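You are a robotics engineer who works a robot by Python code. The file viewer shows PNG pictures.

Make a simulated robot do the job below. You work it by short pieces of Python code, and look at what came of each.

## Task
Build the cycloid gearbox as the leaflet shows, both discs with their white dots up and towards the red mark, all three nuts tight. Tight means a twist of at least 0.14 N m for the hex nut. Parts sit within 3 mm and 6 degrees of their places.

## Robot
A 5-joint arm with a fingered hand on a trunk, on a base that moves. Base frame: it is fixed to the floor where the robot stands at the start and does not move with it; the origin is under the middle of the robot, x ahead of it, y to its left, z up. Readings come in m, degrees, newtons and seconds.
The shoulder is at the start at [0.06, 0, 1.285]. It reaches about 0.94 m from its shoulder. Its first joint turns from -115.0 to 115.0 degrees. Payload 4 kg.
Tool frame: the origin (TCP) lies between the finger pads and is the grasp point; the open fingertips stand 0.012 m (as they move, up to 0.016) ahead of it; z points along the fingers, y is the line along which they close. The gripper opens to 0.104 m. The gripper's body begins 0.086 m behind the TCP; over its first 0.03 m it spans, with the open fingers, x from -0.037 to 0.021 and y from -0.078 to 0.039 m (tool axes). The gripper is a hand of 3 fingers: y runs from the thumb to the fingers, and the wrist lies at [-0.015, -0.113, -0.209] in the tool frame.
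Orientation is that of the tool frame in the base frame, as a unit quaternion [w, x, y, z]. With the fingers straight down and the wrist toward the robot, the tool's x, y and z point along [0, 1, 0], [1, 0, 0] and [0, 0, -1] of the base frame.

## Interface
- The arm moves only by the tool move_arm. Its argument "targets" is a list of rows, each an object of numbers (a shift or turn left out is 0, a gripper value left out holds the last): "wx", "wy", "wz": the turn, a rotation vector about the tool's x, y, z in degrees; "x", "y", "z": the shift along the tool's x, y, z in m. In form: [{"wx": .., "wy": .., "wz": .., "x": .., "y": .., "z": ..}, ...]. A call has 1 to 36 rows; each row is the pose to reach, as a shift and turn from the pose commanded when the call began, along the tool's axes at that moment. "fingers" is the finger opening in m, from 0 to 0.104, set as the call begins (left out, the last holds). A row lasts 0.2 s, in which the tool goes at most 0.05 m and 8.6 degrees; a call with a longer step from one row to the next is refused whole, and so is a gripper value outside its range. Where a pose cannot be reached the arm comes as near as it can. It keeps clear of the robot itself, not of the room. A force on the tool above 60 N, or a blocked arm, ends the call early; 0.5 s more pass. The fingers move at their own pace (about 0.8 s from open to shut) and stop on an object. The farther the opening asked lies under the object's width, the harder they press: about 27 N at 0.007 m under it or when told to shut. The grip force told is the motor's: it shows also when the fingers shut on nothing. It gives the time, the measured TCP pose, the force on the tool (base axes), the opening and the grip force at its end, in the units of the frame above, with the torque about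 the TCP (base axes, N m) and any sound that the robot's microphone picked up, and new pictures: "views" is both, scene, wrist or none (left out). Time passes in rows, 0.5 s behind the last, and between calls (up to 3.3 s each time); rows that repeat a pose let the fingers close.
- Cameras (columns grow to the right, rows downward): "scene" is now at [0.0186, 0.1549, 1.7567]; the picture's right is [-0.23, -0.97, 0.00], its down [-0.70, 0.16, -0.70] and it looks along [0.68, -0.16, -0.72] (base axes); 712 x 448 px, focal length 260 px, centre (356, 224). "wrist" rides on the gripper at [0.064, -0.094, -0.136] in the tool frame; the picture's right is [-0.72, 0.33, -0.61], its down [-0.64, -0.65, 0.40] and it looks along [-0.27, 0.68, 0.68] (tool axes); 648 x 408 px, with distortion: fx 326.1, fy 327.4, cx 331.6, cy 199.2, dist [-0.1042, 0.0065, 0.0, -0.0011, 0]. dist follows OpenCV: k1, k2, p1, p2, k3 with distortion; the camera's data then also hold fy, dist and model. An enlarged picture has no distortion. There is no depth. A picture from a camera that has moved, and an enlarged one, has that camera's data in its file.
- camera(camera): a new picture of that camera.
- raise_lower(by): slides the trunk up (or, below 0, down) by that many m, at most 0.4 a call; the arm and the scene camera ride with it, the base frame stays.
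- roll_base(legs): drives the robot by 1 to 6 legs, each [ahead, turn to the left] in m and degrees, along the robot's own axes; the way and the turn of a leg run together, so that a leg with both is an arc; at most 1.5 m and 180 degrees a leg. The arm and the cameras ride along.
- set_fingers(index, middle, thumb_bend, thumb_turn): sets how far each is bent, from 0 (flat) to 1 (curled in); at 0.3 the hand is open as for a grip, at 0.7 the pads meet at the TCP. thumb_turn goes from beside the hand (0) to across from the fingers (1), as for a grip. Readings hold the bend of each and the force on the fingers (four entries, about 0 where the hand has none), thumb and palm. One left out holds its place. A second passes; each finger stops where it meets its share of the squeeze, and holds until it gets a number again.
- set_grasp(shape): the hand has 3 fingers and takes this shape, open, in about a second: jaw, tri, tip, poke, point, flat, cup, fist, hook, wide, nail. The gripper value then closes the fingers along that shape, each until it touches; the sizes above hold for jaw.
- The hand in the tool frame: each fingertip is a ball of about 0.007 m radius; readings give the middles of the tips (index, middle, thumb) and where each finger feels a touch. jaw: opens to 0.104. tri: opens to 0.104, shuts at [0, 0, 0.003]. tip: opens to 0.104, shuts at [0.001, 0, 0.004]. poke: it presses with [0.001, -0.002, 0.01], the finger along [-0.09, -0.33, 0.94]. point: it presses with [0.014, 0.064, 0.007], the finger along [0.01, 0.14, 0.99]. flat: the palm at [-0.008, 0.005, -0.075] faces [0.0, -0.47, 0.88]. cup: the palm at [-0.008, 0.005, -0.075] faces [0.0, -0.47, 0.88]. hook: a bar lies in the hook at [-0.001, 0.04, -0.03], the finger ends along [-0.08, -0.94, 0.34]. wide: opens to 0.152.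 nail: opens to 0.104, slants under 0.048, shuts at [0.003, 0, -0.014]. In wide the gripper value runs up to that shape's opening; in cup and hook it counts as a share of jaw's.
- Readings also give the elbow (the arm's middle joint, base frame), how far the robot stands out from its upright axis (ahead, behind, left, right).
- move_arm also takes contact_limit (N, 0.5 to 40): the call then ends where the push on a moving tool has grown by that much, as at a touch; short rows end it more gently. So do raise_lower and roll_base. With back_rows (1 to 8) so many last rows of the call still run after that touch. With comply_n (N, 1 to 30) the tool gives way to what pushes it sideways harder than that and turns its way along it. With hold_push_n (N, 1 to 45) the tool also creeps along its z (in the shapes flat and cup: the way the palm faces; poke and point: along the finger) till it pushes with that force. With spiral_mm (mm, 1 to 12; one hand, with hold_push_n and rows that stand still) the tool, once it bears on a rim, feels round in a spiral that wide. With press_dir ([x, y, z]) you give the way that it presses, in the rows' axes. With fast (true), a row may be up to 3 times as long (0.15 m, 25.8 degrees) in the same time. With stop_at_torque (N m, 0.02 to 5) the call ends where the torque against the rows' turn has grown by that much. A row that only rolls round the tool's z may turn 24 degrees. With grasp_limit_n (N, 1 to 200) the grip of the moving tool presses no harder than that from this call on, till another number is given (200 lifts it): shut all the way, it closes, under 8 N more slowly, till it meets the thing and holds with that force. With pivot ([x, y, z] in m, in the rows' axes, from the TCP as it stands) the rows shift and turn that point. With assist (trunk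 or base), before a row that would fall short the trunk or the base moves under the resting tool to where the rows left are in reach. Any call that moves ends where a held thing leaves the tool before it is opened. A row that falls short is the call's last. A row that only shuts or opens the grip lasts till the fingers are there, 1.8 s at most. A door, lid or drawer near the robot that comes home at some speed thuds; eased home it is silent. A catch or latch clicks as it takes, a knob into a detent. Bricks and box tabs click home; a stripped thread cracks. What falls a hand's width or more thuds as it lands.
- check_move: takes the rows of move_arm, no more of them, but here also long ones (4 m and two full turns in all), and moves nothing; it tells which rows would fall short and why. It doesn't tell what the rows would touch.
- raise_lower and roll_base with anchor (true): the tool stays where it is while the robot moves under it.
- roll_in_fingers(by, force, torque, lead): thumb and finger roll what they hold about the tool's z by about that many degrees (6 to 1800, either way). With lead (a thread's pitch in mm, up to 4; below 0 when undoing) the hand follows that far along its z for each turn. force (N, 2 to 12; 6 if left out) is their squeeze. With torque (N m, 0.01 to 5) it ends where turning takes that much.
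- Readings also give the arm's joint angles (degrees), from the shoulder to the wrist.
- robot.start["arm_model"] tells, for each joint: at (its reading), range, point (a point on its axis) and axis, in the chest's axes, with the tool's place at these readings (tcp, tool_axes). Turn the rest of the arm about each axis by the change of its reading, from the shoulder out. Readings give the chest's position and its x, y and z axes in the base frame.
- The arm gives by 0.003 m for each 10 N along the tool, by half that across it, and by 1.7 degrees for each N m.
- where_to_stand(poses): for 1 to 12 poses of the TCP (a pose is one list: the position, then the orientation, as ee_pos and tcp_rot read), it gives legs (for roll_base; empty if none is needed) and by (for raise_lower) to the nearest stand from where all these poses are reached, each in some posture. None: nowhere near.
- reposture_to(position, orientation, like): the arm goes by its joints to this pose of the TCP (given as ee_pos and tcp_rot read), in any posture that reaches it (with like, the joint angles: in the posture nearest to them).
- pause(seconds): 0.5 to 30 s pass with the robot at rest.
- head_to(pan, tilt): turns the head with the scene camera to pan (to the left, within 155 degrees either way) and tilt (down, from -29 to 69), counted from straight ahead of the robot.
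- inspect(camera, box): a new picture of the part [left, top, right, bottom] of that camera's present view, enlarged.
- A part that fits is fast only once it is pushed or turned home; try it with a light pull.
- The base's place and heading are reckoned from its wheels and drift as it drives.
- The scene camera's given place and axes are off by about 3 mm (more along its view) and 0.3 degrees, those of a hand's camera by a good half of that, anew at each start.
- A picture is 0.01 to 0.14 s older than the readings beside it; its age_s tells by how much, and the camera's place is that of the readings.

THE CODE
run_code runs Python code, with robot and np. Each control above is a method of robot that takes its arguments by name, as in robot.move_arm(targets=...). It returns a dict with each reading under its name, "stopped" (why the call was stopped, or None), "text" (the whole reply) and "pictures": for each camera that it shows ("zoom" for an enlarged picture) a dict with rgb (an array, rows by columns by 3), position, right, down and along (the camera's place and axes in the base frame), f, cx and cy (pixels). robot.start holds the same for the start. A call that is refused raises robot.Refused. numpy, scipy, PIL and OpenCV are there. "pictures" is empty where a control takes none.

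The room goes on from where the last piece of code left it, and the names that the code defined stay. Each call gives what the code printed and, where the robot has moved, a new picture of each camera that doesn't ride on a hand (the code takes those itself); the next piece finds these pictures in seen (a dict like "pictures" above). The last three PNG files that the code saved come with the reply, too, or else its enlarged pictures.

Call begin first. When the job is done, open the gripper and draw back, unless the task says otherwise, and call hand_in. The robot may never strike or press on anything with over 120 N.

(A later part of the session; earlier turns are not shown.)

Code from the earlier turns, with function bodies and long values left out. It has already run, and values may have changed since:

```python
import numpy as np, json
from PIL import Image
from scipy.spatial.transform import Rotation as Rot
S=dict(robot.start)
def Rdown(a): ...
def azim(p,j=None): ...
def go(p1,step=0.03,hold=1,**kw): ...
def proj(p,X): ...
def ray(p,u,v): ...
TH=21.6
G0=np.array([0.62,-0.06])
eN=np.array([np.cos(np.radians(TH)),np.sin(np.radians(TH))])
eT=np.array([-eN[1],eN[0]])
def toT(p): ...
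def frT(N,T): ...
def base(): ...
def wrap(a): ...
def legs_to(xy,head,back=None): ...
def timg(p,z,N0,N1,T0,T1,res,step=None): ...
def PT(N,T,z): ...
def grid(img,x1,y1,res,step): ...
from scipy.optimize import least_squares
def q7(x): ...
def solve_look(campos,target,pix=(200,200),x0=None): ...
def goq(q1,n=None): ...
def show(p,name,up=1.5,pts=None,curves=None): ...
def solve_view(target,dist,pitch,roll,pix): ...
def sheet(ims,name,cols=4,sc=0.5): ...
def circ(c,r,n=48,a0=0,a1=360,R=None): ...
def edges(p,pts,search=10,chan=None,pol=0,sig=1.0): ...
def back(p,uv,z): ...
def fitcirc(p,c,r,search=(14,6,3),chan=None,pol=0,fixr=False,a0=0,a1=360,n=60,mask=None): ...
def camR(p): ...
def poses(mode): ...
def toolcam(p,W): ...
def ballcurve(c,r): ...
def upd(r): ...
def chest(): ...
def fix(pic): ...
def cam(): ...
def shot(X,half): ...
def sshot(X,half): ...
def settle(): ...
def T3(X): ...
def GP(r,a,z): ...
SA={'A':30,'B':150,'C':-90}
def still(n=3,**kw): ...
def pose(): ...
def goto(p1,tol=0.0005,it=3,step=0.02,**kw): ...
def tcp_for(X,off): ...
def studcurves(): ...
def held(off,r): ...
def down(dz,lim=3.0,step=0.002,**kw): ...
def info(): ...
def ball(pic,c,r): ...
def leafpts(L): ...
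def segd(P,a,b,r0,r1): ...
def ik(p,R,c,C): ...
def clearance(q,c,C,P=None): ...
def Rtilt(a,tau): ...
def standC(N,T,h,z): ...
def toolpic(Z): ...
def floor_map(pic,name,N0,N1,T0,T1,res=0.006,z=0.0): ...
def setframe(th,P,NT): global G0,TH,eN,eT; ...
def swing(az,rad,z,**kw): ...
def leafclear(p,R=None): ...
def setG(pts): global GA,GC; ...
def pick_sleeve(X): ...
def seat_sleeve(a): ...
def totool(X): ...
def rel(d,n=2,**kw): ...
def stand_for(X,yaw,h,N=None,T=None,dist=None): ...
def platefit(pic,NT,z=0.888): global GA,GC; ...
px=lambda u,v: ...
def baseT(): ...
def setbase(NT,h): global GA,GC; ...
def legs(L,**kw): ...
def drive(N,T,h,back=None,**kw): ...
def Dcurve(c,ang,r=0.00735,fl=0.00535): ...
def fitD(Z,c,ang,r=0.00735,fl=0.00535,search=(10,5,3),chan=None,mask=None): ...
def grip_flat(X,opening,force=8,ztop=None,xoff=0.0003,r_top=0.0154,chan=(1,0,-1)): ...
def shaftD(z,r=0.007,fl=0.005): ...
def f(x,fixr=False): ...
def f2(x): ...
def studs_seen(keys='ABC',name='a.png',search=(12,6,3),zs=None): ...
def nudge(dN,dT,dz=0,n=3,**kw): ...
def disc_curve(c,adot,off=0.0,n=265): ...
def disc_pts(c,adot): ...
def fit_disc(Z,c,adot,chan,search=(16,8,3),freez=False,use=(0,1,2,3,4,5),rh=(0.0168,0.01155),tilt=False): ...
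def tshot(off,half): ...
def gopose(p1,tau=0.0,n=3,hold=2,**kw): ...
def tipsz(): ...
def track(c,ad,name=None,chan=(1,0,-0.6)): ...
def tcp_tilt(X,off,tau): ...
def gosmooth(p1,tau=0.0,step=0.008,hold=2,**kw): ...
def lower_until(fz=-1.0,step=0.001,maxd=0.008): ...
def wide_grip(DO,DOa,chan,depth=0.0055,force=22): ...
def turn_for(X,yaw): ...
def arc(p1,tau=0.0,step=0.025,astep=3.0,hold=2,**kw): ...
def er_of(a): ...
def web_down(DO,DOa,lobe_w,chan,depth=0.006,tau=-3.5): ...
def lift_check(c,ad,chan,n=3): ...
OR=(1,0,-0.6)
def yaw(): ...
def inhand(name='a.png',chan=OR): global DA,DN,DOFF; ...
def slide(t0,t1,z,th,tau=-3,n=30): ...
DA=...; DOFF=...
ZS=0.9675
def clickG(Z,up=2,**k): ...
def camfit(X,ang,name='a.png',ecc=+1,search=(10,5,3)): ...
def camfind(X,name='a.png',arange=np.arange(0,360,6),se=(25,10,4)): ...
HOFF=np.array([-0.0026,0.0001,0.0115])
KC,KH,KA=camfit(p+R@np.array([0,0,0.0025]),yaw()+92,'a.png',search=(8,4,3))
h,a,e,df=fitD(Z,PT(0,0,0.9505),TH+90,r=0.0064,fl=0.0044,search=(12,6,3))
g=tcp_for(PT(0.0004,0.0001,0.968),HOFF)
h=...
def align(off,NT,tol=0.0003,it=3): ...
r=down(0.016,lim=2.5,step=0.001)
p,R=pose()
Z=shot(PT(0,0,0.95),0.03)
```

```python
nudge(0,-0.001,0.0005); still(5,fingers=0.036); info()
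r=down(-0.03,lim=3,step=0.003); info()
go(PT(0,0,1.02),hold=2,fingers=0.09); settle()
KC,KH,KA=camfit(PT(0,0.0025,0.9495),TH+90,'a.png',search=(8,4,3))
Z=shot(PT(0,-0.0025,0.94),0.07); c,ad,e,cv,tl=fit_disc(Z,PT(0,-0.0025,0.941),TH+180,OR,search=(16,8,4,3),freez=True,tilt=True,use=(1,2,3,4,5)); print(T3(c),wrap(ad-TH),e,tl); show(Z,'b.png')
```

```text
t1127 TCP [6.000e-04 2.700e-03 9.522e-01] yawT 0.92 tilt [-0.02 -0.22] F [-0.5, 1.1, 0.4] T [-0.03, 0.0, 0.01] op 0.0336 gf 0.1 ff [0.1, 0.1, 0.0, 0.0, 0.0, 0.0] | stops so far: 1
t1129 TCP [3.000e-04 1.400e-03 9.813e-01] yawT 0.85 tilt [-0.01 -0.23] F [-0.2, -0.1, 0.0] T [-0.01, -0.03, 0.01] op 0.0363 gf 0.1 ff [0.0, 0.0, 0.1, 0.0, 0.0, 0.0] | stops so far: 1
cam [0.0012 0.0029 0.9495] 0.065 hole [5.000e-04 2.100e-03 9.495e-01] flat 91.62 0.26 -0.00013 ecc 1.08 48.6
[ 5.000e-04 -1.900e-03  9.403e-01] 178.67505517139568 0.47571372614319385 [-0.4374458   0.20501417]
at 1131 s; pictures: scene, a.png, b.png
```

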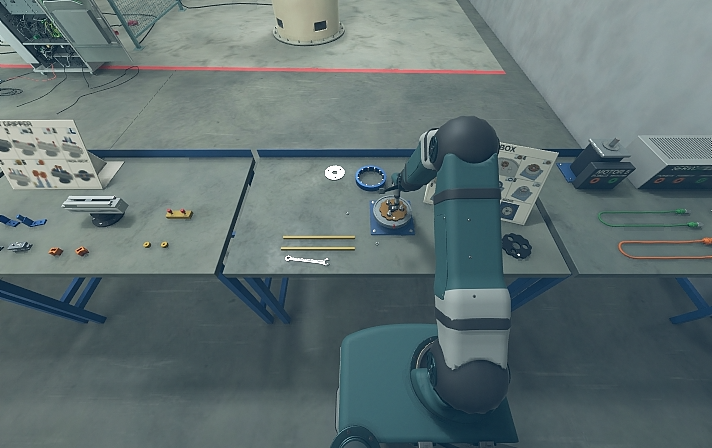

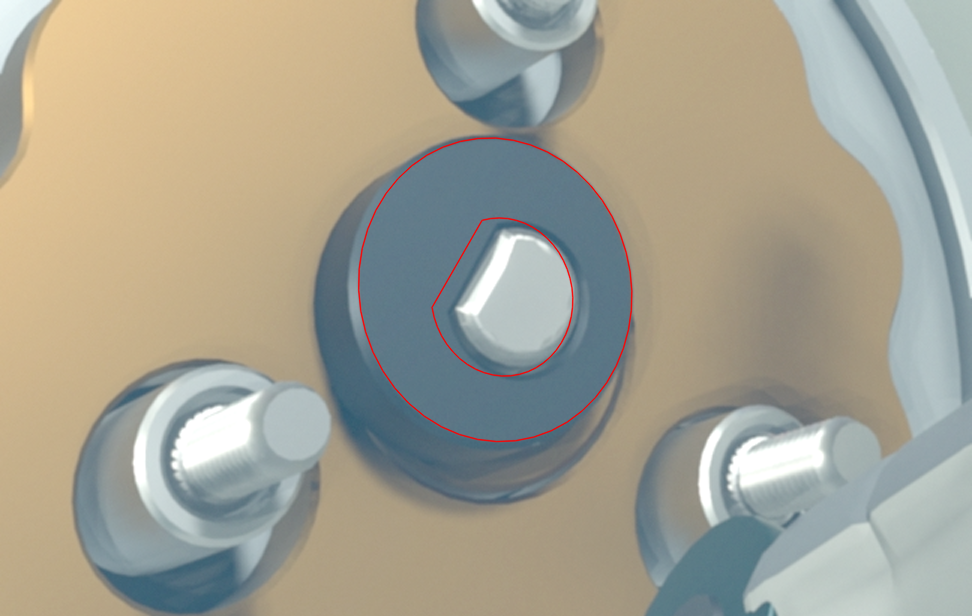

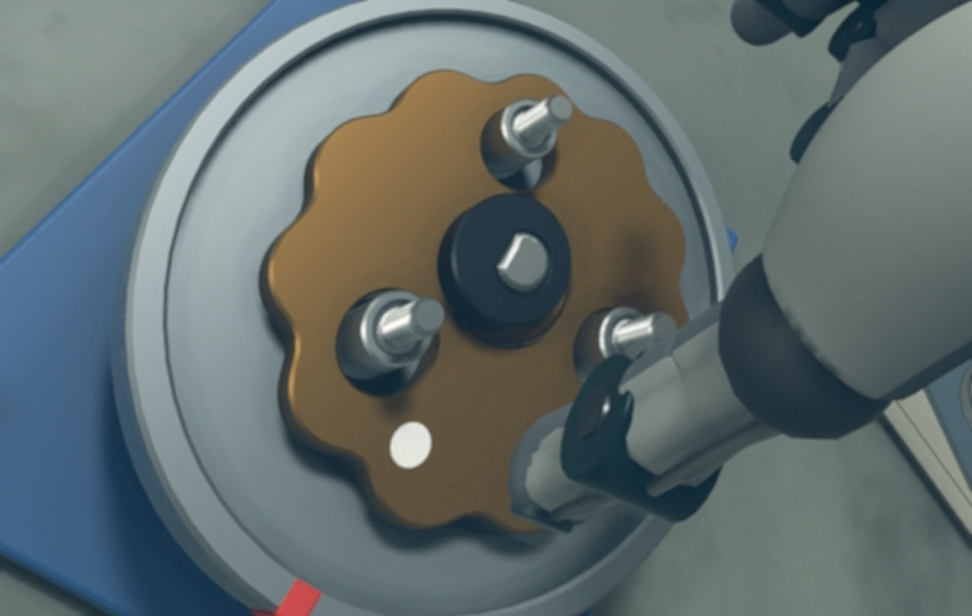

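```python
import linecache
ks=[k for k in linecache.cache if not k.startswith('/')]
print(len(ks),ks[:3],ks[-3:])
src={k:''.join(linecache.cache[k][2]) for k in ks if len(linecache.cache[k])>2}
hit=[k for k in src if "'nail'" in src[k]]; print(hit)
```

```text
136 ['code0', 'code1', 'code2'] ['code133', 'code134', 'code135']
['code32', 'code43', 'code63', 'code92', 'code102', 'code103', 'code135']
at 1131 s; pictures: none, as the robot has not moved
```

```python
upd(robot.set_grasp(shape='nail')); still(3,fingers=0.047)
arc(PT(-0.13,-0.05,1.03)); g=PT(-0.125,-0.485,0.99); print(leafclear(g),leafclear(PT(-0.125,-0.3,1.0)))
arc(PT(-0.14,-0.25,1.0)); arc(g); settle(); info()
Z=shot(PT(-0.143,-0.483,0.89),0.075); show(Z,'a.png'); im=timg(Z,0.890,-0.215,-0.07,-0.555,-0.41,0.0002,0.01); Image.fromarray(np.clip((im/255)**0.6*255*1.2,0,255).astype(np.uint8)).save('b.png')
```

```text
('palm', np.float64(0.15), [45.0, 60.0, 0.0, 82.0, 0.0, 1.0, 0.0]) ('palm', np.float64(0.197), [31.0, 47.0, 0.0, 110.0, 0.0, -14.0, 0.0])
t1142 TCP [-0.1244 -0.4868  0.9903] yawT -44.49 tilt [-0.15 -0.03] F [-0.1, -0.5, -0.2] T [-0.01, 0.05, 0.01] op 0.0471 gf 0.0 ff [0.0, 0.1, 0.0, 0.1, 0.1, 0.1] | stops so far: 1
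at 1143 s; pictures: scene, a.png, b.png
```

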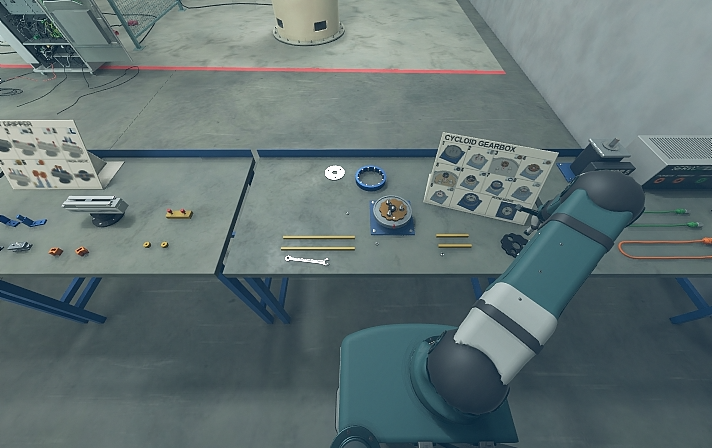

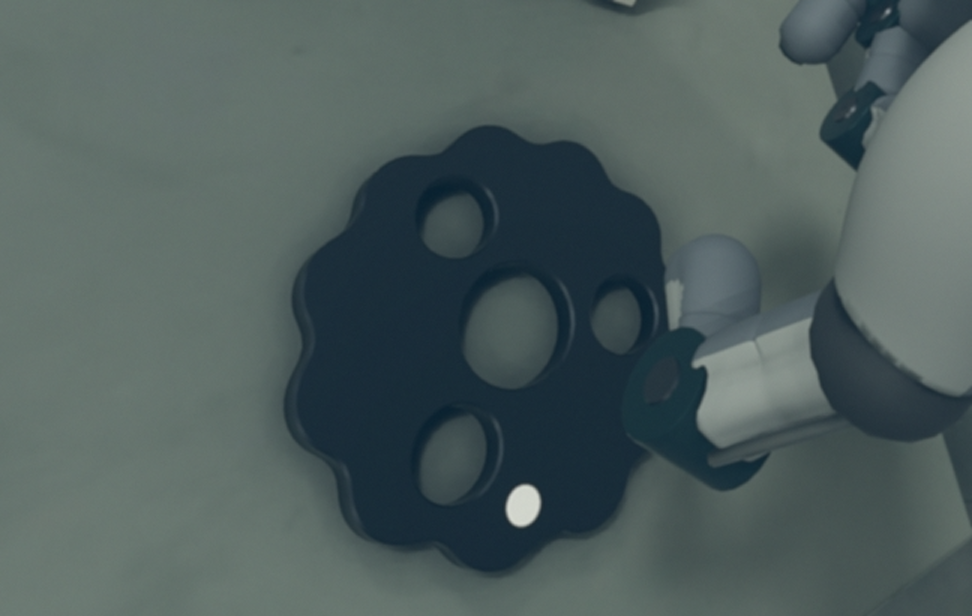

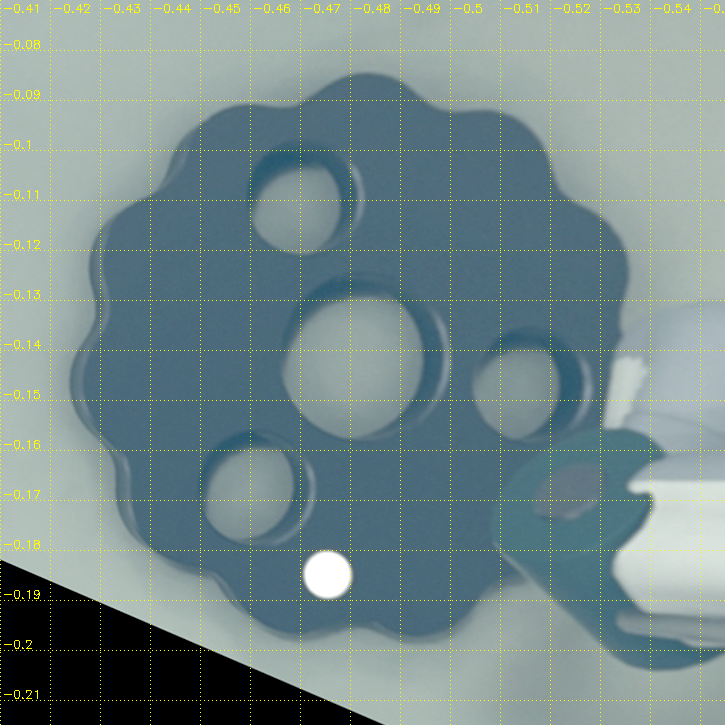

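```python
PH=-8.18
def sil_curves(c,adot,tl,campos,ph=None,sides=None):
    ph=PH if ph is None else ph
    t=np.linspace(0,360,265); q=np.radians(11*(t-ph)); r=0.05515+0.00243*np.cos(q)-0.00025*np.cos(2*q); a=np.radians(t+adot)
    cv=[circ([0,0,0],0.0163,60)[::-1]]+[circ(x,0.011,44)[::-1] for x in disc_pts([0,0,0],adot)]+[np.stack([r*np.cos(a),r*np.sin(a),0*a],1)]
    out=[];sd=[];good=[]
    for i,P in enumerate(cv):
        tg=np.gradient(P,axis=0); n=np.stack([tg[:,1],-tg[:,0]],1); n/=np.linalg.norm(n,axis=1,keepdims=True)
        v=(np.array(campos)-c-P)[:,:2]; s=(n*v).sum(1)/np.linalg.norm(v,axis=1)
        s_=(s>0) if sides is None else sides[i]; sd.append(s_); good.append(np.abs(s)>(0.45 if i<4 else 0.2))
        P=P.copy(); P[:,2]=np.where(s_,-0.0084,-0.0006); out.append(P)
    out.append(circ(0.044*er_of(adot),0.0047,24)); sd.append(None); good.append(np.ones(24,bool))
    Rm=Rot.from_rotvec([tl[0],tl[1],0]).as_matrix()
    return [P@Rm.T+c for P in out],sd,good
def fit_sil(Z,c,adot,search=(14,8,4,3),freez=True,tilt=False,tl0=(0,0),use=(0,1,2,3,4,5)):
    c=np.array(c,float); tl=np.radians(np.array(tl0,float))
    if 'gam' not in Z: Z['rgb']=(np.asarray(Z['rgb'])/255.)**0.6*255; Z['gam']=1
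    for se in search:
        cv,sd,gd=sil_curves(c,adot,tl,Z['position']); E=[];Nn=[];Wt=[];G=[]
        for i in use:
            g=gd[i].copy()
            if i<5:
                ch=np.nonzero(sd[i][1:]!=sd[i][:-1])[0]
                for k in ch: g[max(0,k-1):k+3]=False
            uv,w=edges(Z,cv[i],se,(1,0.5,0),pol=1 if i<5 else -1); u0=proj(Z,cv[i]); t=np.gradient(u0,axis=0); t/=np.linalg.norm(t,axis=1,keepdims=True)
            E.append(uv);Nn.append(np.stack([-t[:,1],t[:,0]],1));Wt.append(w*g)
        E=np.vstack(E);Nn=np.vstack(Nn);Wt=np.concatenate(Wt); ok=Wt>0.35*np.median(Wt[Wt>0]); z0=c[2]; tl_=tl.copy()
        def f(x):
            cv=sil_curves(np.r_[x[:2],x[2] if freez else z0],x[3],x[4:] if tilt else tl_,Z['position'],sides=sd)[0]
            u=proj(Z,np.vstack([cv[i] for i in use])); return np.r_[((u-E)*Nn).sum(1)[ok],(x[2]-z0)*10,(x[4:]-tl_)*0.1]
        s=least_squares(f,np.r_[c,adot,tl],loss='cauchy',f_scale=1.0 if se>4 else 0.5,x_scale=[1e-3,1e-3,1e-3,1,.01,.01]); c=np.r_[s.x[:2],s.x[2] if freez else z0]; adot=s.x[3]; tl=s.x[4:] if tilt else tl
    return c,adot,float(np.median(np.abs(s.fun))),sil_curves(c,adot,tl,Z['position'])[0],np.degrees(tl)
TLK=np.zeros(2)
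def track(c,ad,name=None,chan=None,tilt=True,search=(14,8,4,3)):
    global TLK
    Z=shot(c,0.07); c,ad,e,cv,tl=fit_sil(Z,c,ad,search=search,tilt=tilt,tl0=TLK if tilt else (0,0)); TLK=tl; print('   disc',totool(c).round(4),T3(c),round(wrap(ad-TH),2),round(e,2),'tilt N,T',round(tl@eN,2),round(tl@eT,2))
    if name: show(Z,name,curves=cv)
    return c,ad
DO,DOa=track(PT(-0.1415,-0.483,0.890),TH+170.5,'a.png')
print([round(wrap(DOa-TH+PH+32.727*k),1) for k in range(4,8)])
```

```text
disc [-0.0087 -0.015   0.1004] [-0.1415 -0.4826  0.8899] 170.44 0.14 tilt N,T 0.17 0.29
[np.float64(-66.8), np.float64(-34.1), np.float64(-1.4), np.float64(31.3)]
at 1143 s; pictures: a.png
```

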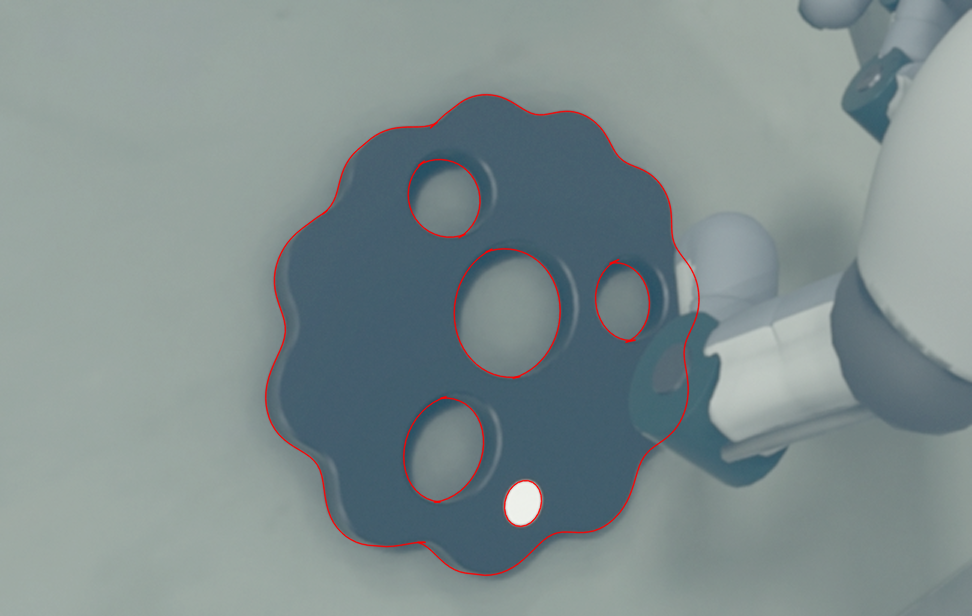

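```python
arc(PT(-0.11,-0.25,1.0)); settle()
Z=shot(PT(-0.125,-0.24,0.89),0.085); im=timg(Z,0.893,-0.2,-0.05,-0.33,-0.15,0.00025,0.01); Image.fromarray(im).save('b.png')
DT=T3(DO); DTa=wrap(DOa-TH)
web=DO-0.0343*er_of(TH-1.4)
st,r_=stand_for(web,-1.4,90,N=-0.65); print(st,r_)
swing(-60,0.45,1.08)
x,h=baseT(); print(x,h)
drive(st[0],st[1],90,back=True); info()
```

```text
[-0.65       -0.54531788] 0.47400584332734613
[-0.67341375 -0.02358264] 0.17261817164282434
legs [[0.0, 92.397], [-0.522, 0.0], [0.0, -2.57]] odo [-0.6383 -0.537 ] 90.55 cmd [-0.65   -0.5453] 90.0 None
t1156 TCP [-0.259  -0.2607  1.0798] yawT 28.44 tilt [-0.28 -0.41] F [-1.1, 0.0, 0.9] T [-0.01, 0.0, 0.07] op 0.0471 gf 0.1 ff [0.0, 0.1, 0.0, 0.1, 0.0, 0.0] | stops so far: 1
at 1156 s; pictures: scene, b.png
```

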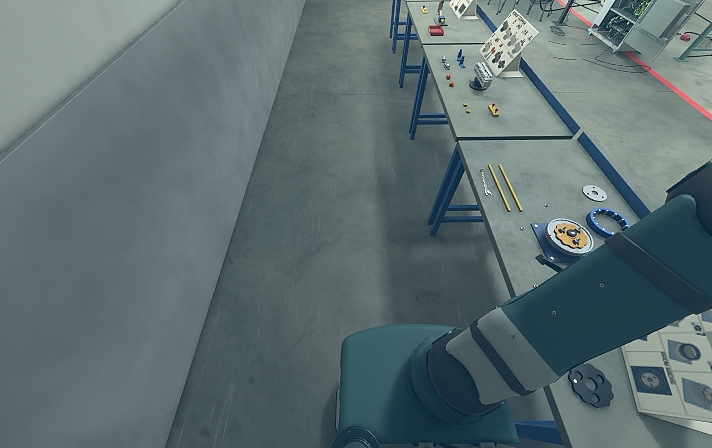

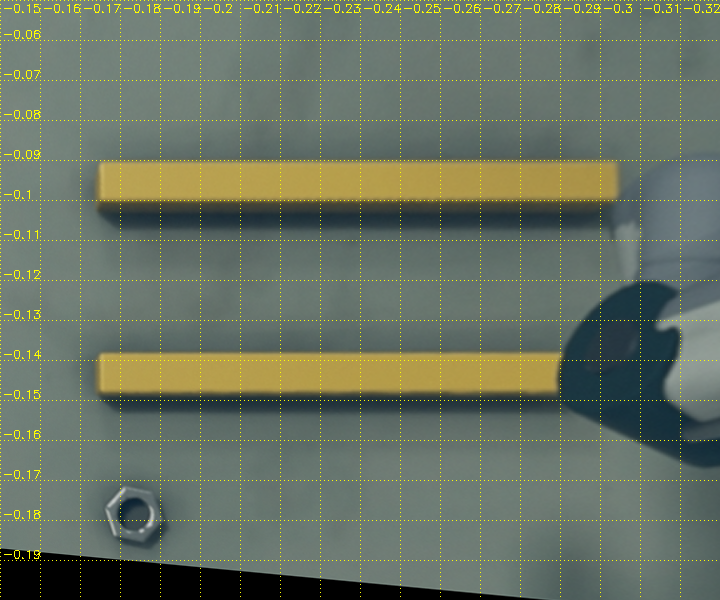

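```python
arc(PT(-0.16,-0.483,1.05)); arc(PT(-0.14,-0.483,0.98)); settle(); info()
DO,DOa=track(PT(*DT),TH+DTa,'b.png',search=(30,20,12,6,3),tilt=False)
```

```text
t1161 TCP [-0.14   -0.483   0.9792] yawT -1.53 tilt [0.13 0.11] F [-0.7, 0.2, 0.4] T [-0.02, -0.02, -0.01] op 0.0471 gf 0.0 ff [0.0, 0.0, 0.1, 0.1, 0.1, 0.0] | stops so far: 1
   disc [ 0.0028 -0.0001  0.0892] [-0.1399 -0.48    0.89  ] 171.05 0.14 tilt N,T 0.0 0.0
at 1161 s; pictures: scene, b.png
```

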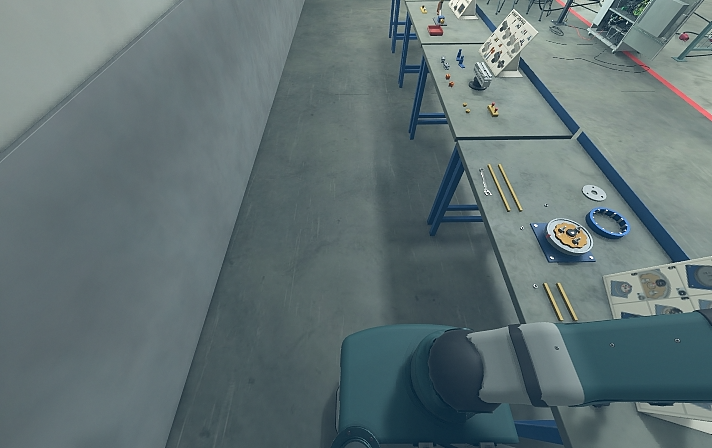

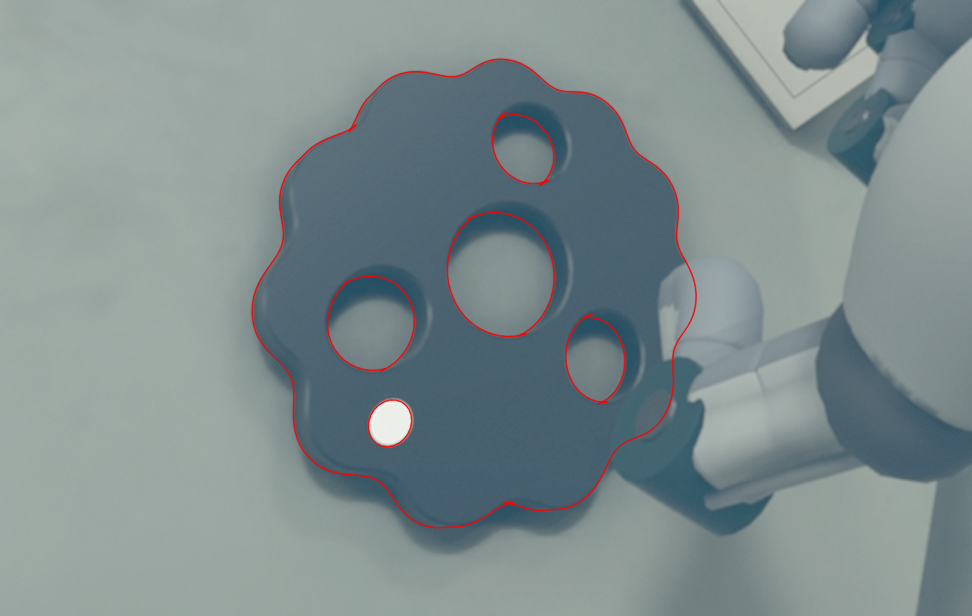

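```python
setframe(DOa-DTa,DO,DT[:2]); GC=G0.copy(); GA=TH
lobe=DOa+PH+6*32.727; print('lobe',wrap(lobe-TH),'yaw',wrap(azim(DO)-TH))
web=DO-0.0343*er_of(lobe)
still(4,fingers=0.046); ft=np.array(S['fingertips']); print(ft)
mid=(ft[0]+ft[2])/2+[0.0007,0,0]
g=tcp_for(np.r_[web[:2],0.903],mid)
goto(g+[0,0,0.02],it=1); goto(g,it=2); settle(); info()
c,ad=track(DO,DOa,'b.png',tilt=False,search=(8,4,3)); t=totool(c-0.0343*er_of(lobe)); print(t.round(4),mid)
rel([t[0]-mid[0],t[1]-mid[1],0],3)
r=down(0.022,lim=2,step=0.001); info(); print(S['fingertips'],S.get('touch'),tipsz())
Z=shot(web,0.06); show(Z,'a.png')
```

```text
lobe -1.3799240899820688 yaw -1.7150257215411102
[[ 0.0012  0.0305 -0.013 ]
 [-0.0089 -0.0028 -0.0469]
 [ 0.0009 -0.0307 -0.0154]]
t1167 TCP [-0.1752 -0.4843  0.8894] yawT -1.84 tilt [-0.14  0.1 ] F [0.3, -0.1, -0.3] T [-0.02, 0.02, 0.01] op 0.0462 gf 0.1 ff [0.0, 0.1, 0.0, 0.0, 0.0, 0.0] | stops so far: 1
   disc [ 0.0036  0.0337 -0.0012] [-0.1414 -0.4817  0.8907] 170.46 0.23 tilt N,T 0.0 0.0
[ 0.0034 -0.0006 -0.0013] [ 0.00175 -0.0001  -0.0142 ]
t1172 TCP [-0.1757 -0.4825  0.8742] yawT -1.82 tilt [-0.    0.18] F [-0.1, 0.4, 0.7] T [0.02, 0.01, -0.01] op 0.0445 gf 0.1 ff [0.3, 0.1, 0.0, 0.1, 0.0, 0.1] | stops so far: 1
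stopped in row 17: touch
[[0.0012, 0.0305, -0.013], [-0.0089, -0.0028, -0.0469], [0.0006, -0.0306, -0.0148]] [[-0.0002, 0.0154, 0.0044], None, [-0.0001, -0.0159, 0.0035]] [0.8873, 0.9211, 0.8889]
at 1172 s; pictures: scene, b.png, a.png
```

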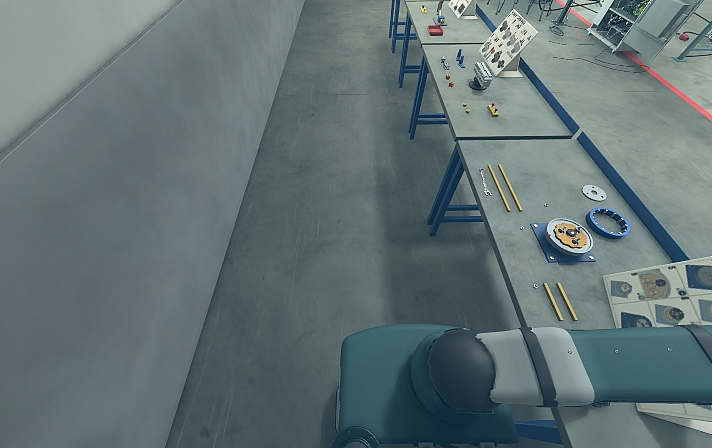

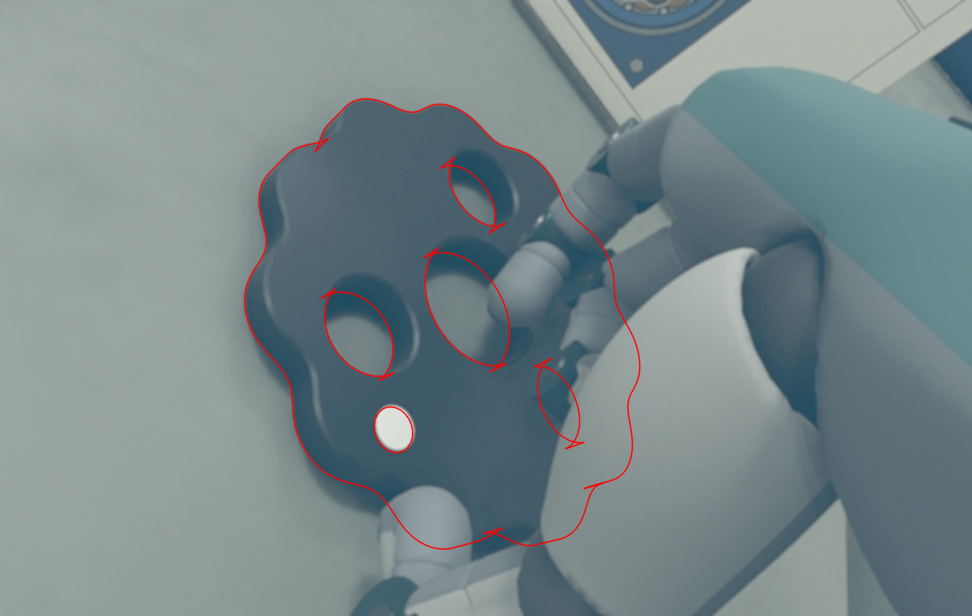

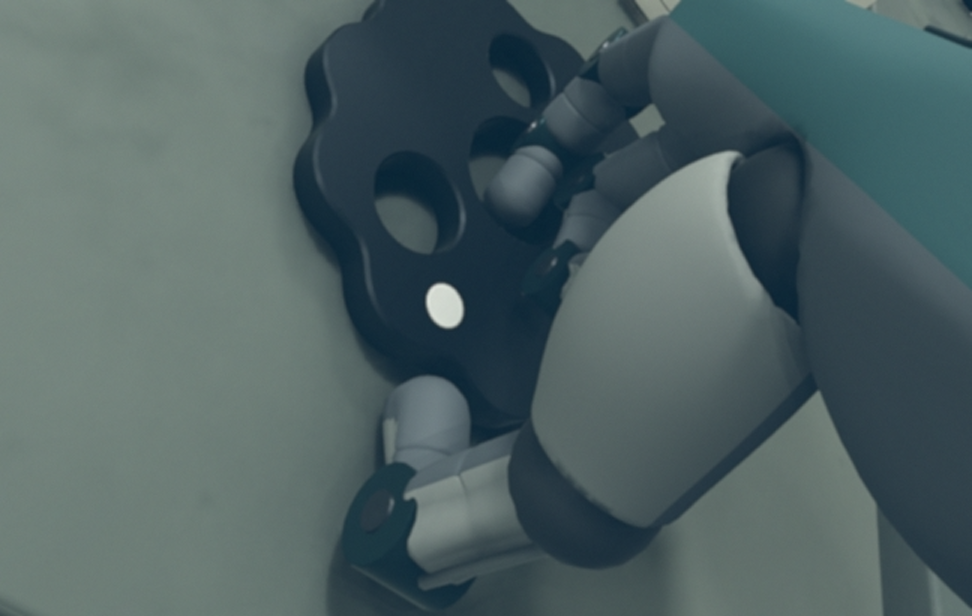

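```python
r=upd(robot.move_arm(targets=[dict(x=0.0)]*4,hold_push_n=4)); info()
r=upd(robot.move_arm(targets=[dict(x=0.0)]*10,fingers=0.0,grasp_limit_n=27,hold_push_n=4)); info(); print(S['fingertips'],tipsz())
TLK=np.zeros(2); c,ad=track(c,ad,None)
for k in range(6):
    r=upd(robot.move_arm(targets=[dict(z=-0.001),dict(z=-0.0025)]+[dict(z=-0.004)]*2)); info(); print(S['fingertips'])
    c,ad=track(c+[0,0,0.0025],ad,'a.png')
    if r['stopped']: break
```

```text
t1173 TCP [-0.1762 -0.4829  0.8746] yawT -1.88 tilt [-0.    0.04] F [-0.9, 0.9, 3.1] T [-0.01, 0.06, -0.04] op 0.0458 gf 0.1 ff [0.5, 0.0, 0.0, 0.0, 2.7, 0.1] | stops so far: 1
t1175 TCP [-0.176  -0.4814  0.8738] yawT -1.78 tilt [ 0.1 -0. ] F [0.2, -1.2, 3.0] T [0.09, 0.08, 0.04] op 0.0315 gf 27.0 ff [28.1, 0.0, 0.1, 0.0, 28.9, 0.1] | stops so far: 1
[[0.0018, 0.0222, -0.0141], [-0.0093, -0.0019, -0.0587], [0.0019, -0.0251, -0.0149]] [0.8879, 0.9325, 0.8887]
   disc [ 0.0004  0.0334 -0.0177] [-0.1426 -0.4821  0.8915] 167.88 0.23 tilt N,T -0.4 0.06
t1176 TCP [-0.1768 -0.4819  0.8748] yawT -1.79 tilt [ 0.   -0.15] F [-2.0, -0.6, -5.6] T [0.03, 0.08, 0.01] op 0.0297 gf 27.0 ff [22.9, 0.0, 0.1, 0.0, 24.7, 0.0] | stops so far: 1
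[[0.0018, 0.0222, -0.0141], [-0.0091, -0.0012, -0.0589], [0.0026, -0.0253, -0.0141]]
   disc [-0.0002  0.0329 -0.0172] [-0.1438 -0.4832  0.8919] 166.26 0.23 tilt N,T -0.58 0.39
t1177 TCP [-0.1775 -0.4826  0.8783] yawT -1.86 tilt [ 0.01 -0.22] F [0.6, 0.2, -5.7] T [-0.06, 0.19, 0.02] op 0.0293 gf 26.5 ff [25.6, 0.1, 0.1, 0.1, 22.4, 0.0] | stops so far: 1
[[0.0006, 0.0223, -0.0132], [-0.0091, -0.0012, -0.0589], [0.0033, -0.0236, -0.0157]]
   disc [-0.0004  0.0337 -0.0159] [-0.1438 -0.484   0.8941] 165.51 0.33 tilt N,T -1.76 2.37
t1178 TCP [-0.1761 -0.4824  0.8827] yawT -1.86 tilt [ 0.01 -0.22] F [-0.2, -0.3, -6.2] T [-0.04, 0.2, -0.02] op 0.0289 gf 27.6 ff [25.3, 0.0, 0.0, 0.1, 22.7, 0.1] | stops so far: 1
[[0.0006, 0.0223, -0.0132], [-0.0091, -0.0012, -0.0589], [0.0033, -0.0236, -0.0157]]
   disc [-0.0004  0.0336 -0.016 ] [-0.1426 -0.4839  0.8985] 165.47 0.33 tilt N,T -1.64 2.61
t1179 TCP [-0.1775 -0.4823  0.8866] yawT -1.86 tilt [ 0.   -0.15] F [0.9, 0.4, -6.9] T [-0.04, 0.25, 0.04] op 0.0289 gf 26.9 ff [23.7, 0.0, 0.0, 0.0, 23.8, 0.0] | stops so far: 1
[[0.0006, 0.0223, -0.0132], [-0.0091, -0.0012, -0.0589], [0.003, -0.0232, -0.0149]]
   disc [-0.0003  0.0337 -0.0158] [-0.1439 -0.4838  0.9024] 165.55 0.38 tilt N,T -1.6 2.61
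t1180 TCP [-0.1762 -0.483   0.8911] yawT -1.93 tilt [ 0.   -0.08] F [0.7, -0.2, -6.3] T [-0.04, 0.17, 0.02] op 0.0288 gf 26.6 ff [23.7, 0.0, 0.0, 0.0, 24.4, 0.1] | stops so far: 1
[[0.0006, 0.0223, -0.0132], [-0.0091, -0.0012, -0.0589], [0.0019, -0.0237, -0.0135]]
   disc [ 0.0011  0.0341 -0.0141] [-0.1421 -0.4831  0.9051] 168.14 0.35 tilt N,T -2.21 3.5
t1181 TCP [-0.1764 -0.483   0.8948] yawT -1.93 tilt [ 0.   -0.08] F [-0.7, 0.1, -6.4] T [-0.07, 0.2, -0.02] op 0.0288 gf 26.5 ff [23.7, 0.1, 0.1, 0.0, 24.4, 0.0] | stops so far: 1
[[0.0006, 0.0223, -0.0132], [-0.0091, -0.0012, -0.0589], [0.0019, -0.0237, -0.0135]]
   disc [ 0.0012  0.0341 -0.0142] [-0.1423 -0.483   0.9089] 168.13 0.36 tilt N,T -2.3 3.56
at 1181 s; pictures: scene, a.png
```

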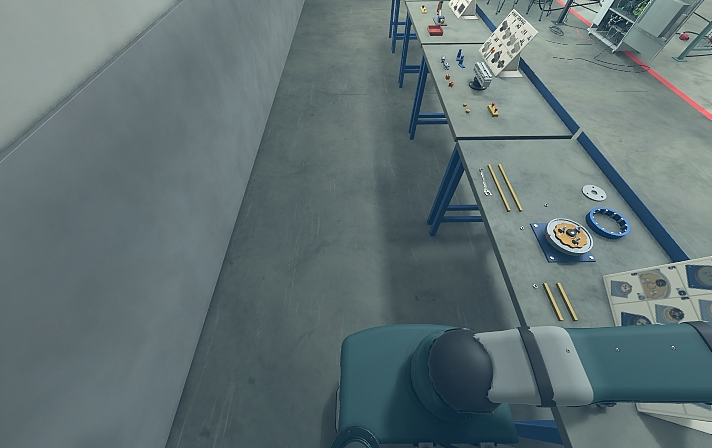

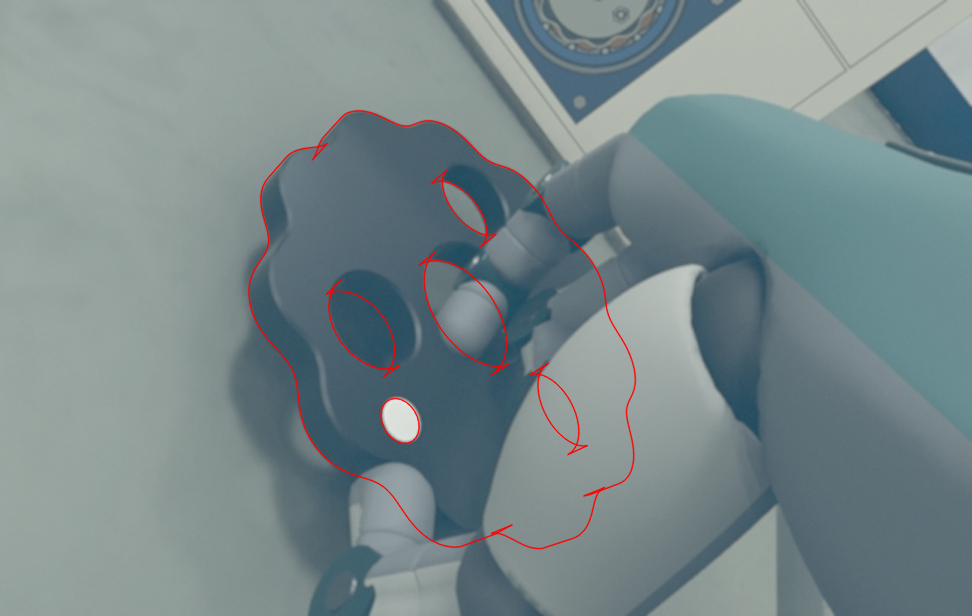

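```python
def inhand(name='a.png',chan=None,search=(12,8,4,3)):
    global DOFF,DA,DN,TLK
    p,R=pose(); n=R@DN; TLK=np.degrees([-n[1],n[0]])
    Z=shot(p+R@DOFF,0.07); c,ad,e,cv,tl=fit_sil(Z,p+R@DOFF,yaw()+DA,search=search,tilt=True,tl0=TLK); TLK=tl
    DOFF=totool(c); DA=wrap(ad-yaw()); DN=R.T@Rot.from_rotvec(np.radians(np.r_[tl,0])).as_matrix()[:,2]
    print('  inhand',DOFF.round(4),'dot rel',round(DA,2),'normal(tool xy deg)',np.degrees(DN[:2]).round(2),'| world',T3(c),'dot',round(wrap(ad-TH),2),'tilt about N,T',round(tl@eN,2),round(tl@eT,2),round(e,2))
    if name: show(Z,name,curves=cv)
    return c,ad,tl
def sethand(c,ad):
    global DOFF,DA,DN
    p,R=pose(); DOFF=totool(c); DA=wrap(ad-yaw()); DN=R.T@Rot.from_rotvec(np.radians(np.r_[TLK,0])).as_matrix()[:,2]
sethand(c,ad)
TAU=-4.0
g=tcp_tilt(PT(-0.135,-0.43,0.925),DOFF,TAU); r=arc(g,TAU,step=0.012,hold=1); info(); c,ad,tl=inhand(None)
if not r['stopped']:
    g=tcp_tilt(PT(-0.124,-0.245,0.921),DOFF,TAU); r=arc(g,TAU,step=0.014); info(); c,ad,tl=inhand('a.png')
```

```text
t1183 TCP [-0.1678 -0.4322  0.9086] yawT 4.14 tilt [-0.05  3.97] F [0.2, 0.1, -5.6] T [-0.06, 0.2, -0.02] op 0.0288 gf 26.6 ff [23.7, 0.0, 0.0, 0.0, 24.4, 0.0] | stops so far: 1
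  inhand [ 0.0011  0.0341 -0.014 ] dot rel 170.27 normal(tool xy deg) [2.1  3.29] | world [-0.1349 -0.4287  0.9249] dot 174.41 tilt about N,T -2.1 -0.83 0.26
t1187 TCP [-0.1546 -0.2584  0.9048] yawT 22.42 tilt [0.12 4.35] F [-0.2, -1.0, -4.7] T [-0.11, 0.18, -0.01] op 0.0288 gf 26.9 ff [23.0, 0.1, 0.0, 0.0, 23.4, 0.0] | stops so far: 1
  inhand [ 0.0015  0.0336 -0.0144] dot rel 170.1 normal(tool xy deg) [2.37 3.83] | world [-0.1251 -0.2447  0.9217] dot -167.49 tilt about N,T -1.89 -1.34 0.52
at 1187 s; pictures: scene, a.png
```

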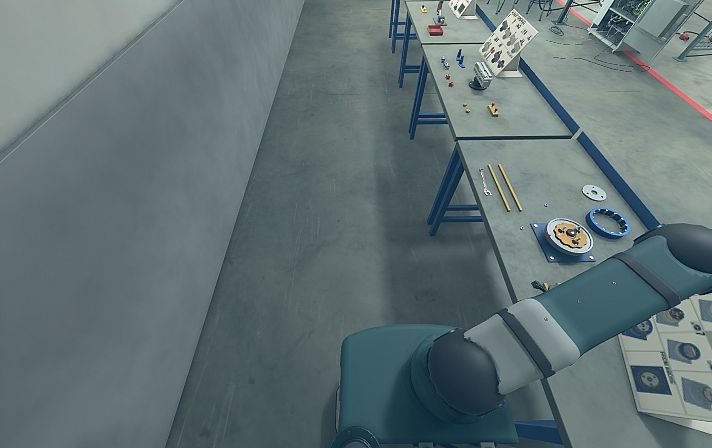

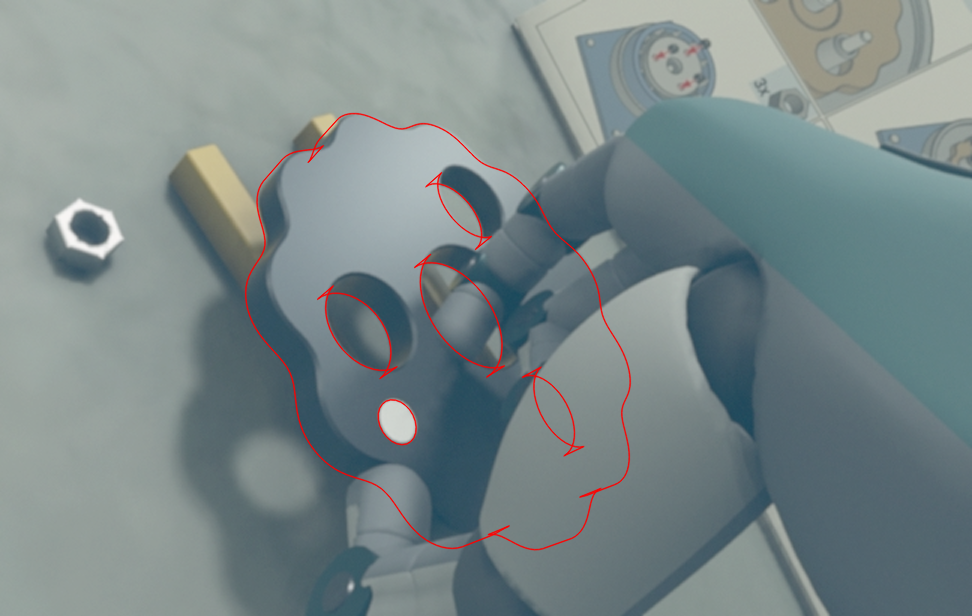

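```python
g=tcp_tilt(PT(-0.16,-0.27,0.925),DOFF,TAU); r=arc(g,TAU,step=0.01)
def drive_for(X,need,off):
    x,h=baseT(); hh=np.array([np.cos(np.radians(h)),np.sin(np.radians(h))]); P=np.array(X)-Rdown(TH+need)@np.array(off)
    ds=np.arange(-0.6,0.6,0.001); es=[abs(wrap(azim(P,frT(*(x+(d+0.06)*hh)))-TH-need)) for d in ds]; return ds[np.argmin(es)]
need=wrap(180-DA); d=drive_for(PT(0,0.0025,0.96),need,DOFF); print(need,d)
r=legs([[0.08,0]]); info(); c,ad,tl=inhand('a.png')
```

```text
9.901450009870416 0.35400000000000087
legs [[0.08, 0.0]] odo [-0.6514 -0.4591] 89.35 cmd [-0.6528 -0.4619] 89.39 None
t1190 TCP [-0.1897 -0.2042  0.9085] yawT 21.62 tilt [-0.11  3.65] F [-0.4, 0.3, -5.8] T [-0.14, 0.18, -0.01] op 0.0289 gf 27.0 ff [22.5, 0.1, 0.0, 0.0, 23.6, 0.0] | stops so far: 1
  inhand [ 0.0009  0.0335 -0.0139] dot rel 168.62 normal(tool xy deg) [1.04 3.94] | world [-0.1599 -0.1913  0.9245] dot -169.77 tilt about N,T -1.17 -0.15 0.48
at 1190 s; pictures: scene, a.png
```

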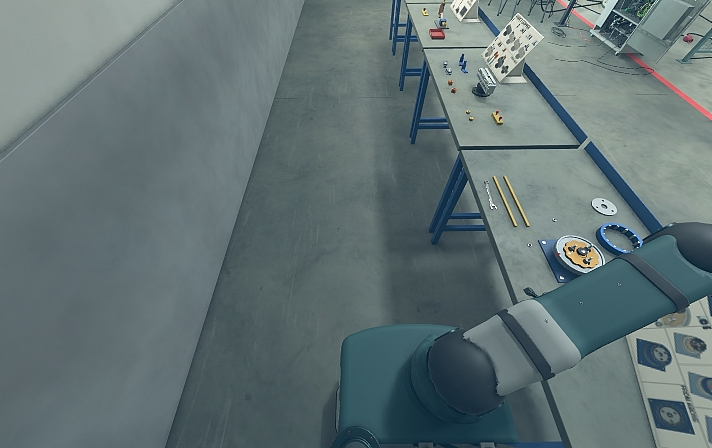

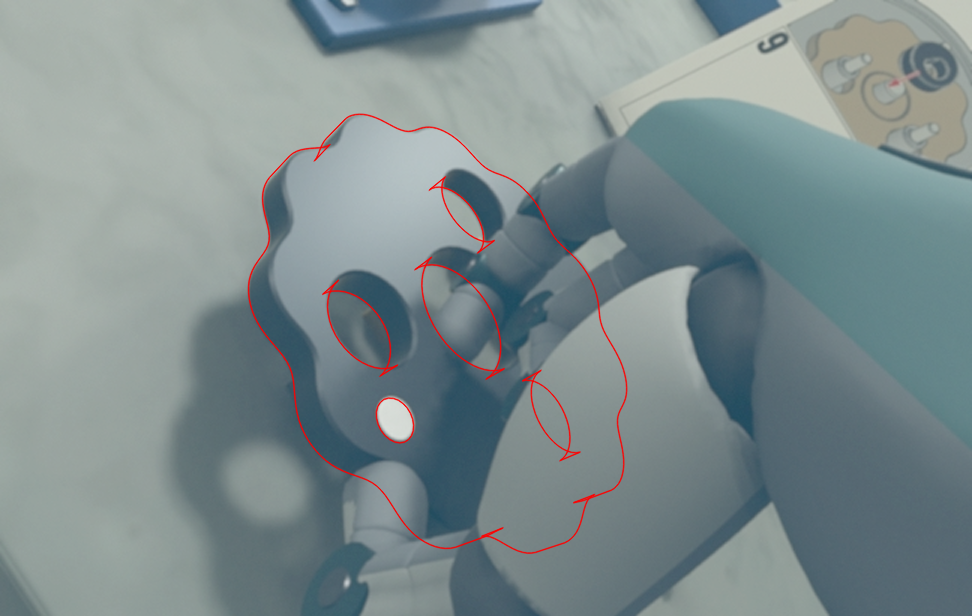

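```python
DOFF=np.array([0.0011,0.0341,-0.014]); DA=170.2; DN=np.array([np.radians(2.1),np.radians(3.3),-1.0]); DN/=np.linalg.norm(DN)
r=legs([[0.274,0]]); info(); c,ad,tl=inhand('b.png')
if not r['stopped']:
    g=tcp_tilt(PT(-0.15,0.05,0.99),DOFF,TAU); r=arc(g,TAU,step=0.012,hold=1); info()
    g=tcp_tilt(PT(-0.085,-0.03,0.995),DOFF,TAU); r=arc(g,TAU,step=0.012); settle(); info(); c,ad,tl=inhand('c.png')
    Z=shot(PT(0,0,0.955),0.06); show(Z,'a.png',up=2,curves=[circ(GP(0.034,a,ZS),0.003) for a in SA.values()])
```

```text
legs [[0.274, 0.0]] odo [-0.6516 -0.1985] 89.19 cmd [-0.6498 -0.1879] 89.39 None
t1192 TCP [-0.1862  0.0706  0.9082] yawT 21.60 tilt [-0.05  3.67] F [-0.1, -1.0, -5.1] T [-0.14, 0.16, 0.02] op 0.0289 gf 27.2 ff [22.4, 0.0, 0.0, 0.0, 23.6, 0.0] | stops so far: 1
  inhand [ 0.0008  0.0334 -0.0139] dot rel 168.53 normal(tool xy deg) [0.94 3.95] | world [-0.1563  0.0834  0.9242] dot -169.87 tilt about N,T -1.02 -0.09 0.33
t1195 TCP [-0.1813  0.0395  0.9764] yawT 18.01 tilt [-0.21  4.17] F [-0.9, 0.0, 0.0] T [0.01, -0.01, 0.0] op 0.0029 gf 26.6 ff [0.1, 0.1, 0.1, 0.0, 0.0, 0.1] | stops so far: 1
stopped in row 9: the held thing left the tool; the commanded pose is now the measured one
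t1198 TCP [-0.1168 -0.0356  0.9781] yawT 8.17 tilt [-0.09  3.85] F [0.1, -0.2, 0.6] T [-0.02, 0.03, 0.02] op 0.0001 gf 27.5 ff [0.0, 0.0, 0.0, 0.0, 0.1, 0.0] | stops so far: 1
  inhand [ 0.0034  0.0369 -0.0124] dot rel 177.84 normal(tool xy deg) [-2.41 -0.6 ] | world [-0.0817 -0.0271  0.993 ] dot -173.99 tilt about N,T 2.93 -4.07 1.97
at 1198 s; pictures: scene, b.png, c.png, a.png
```

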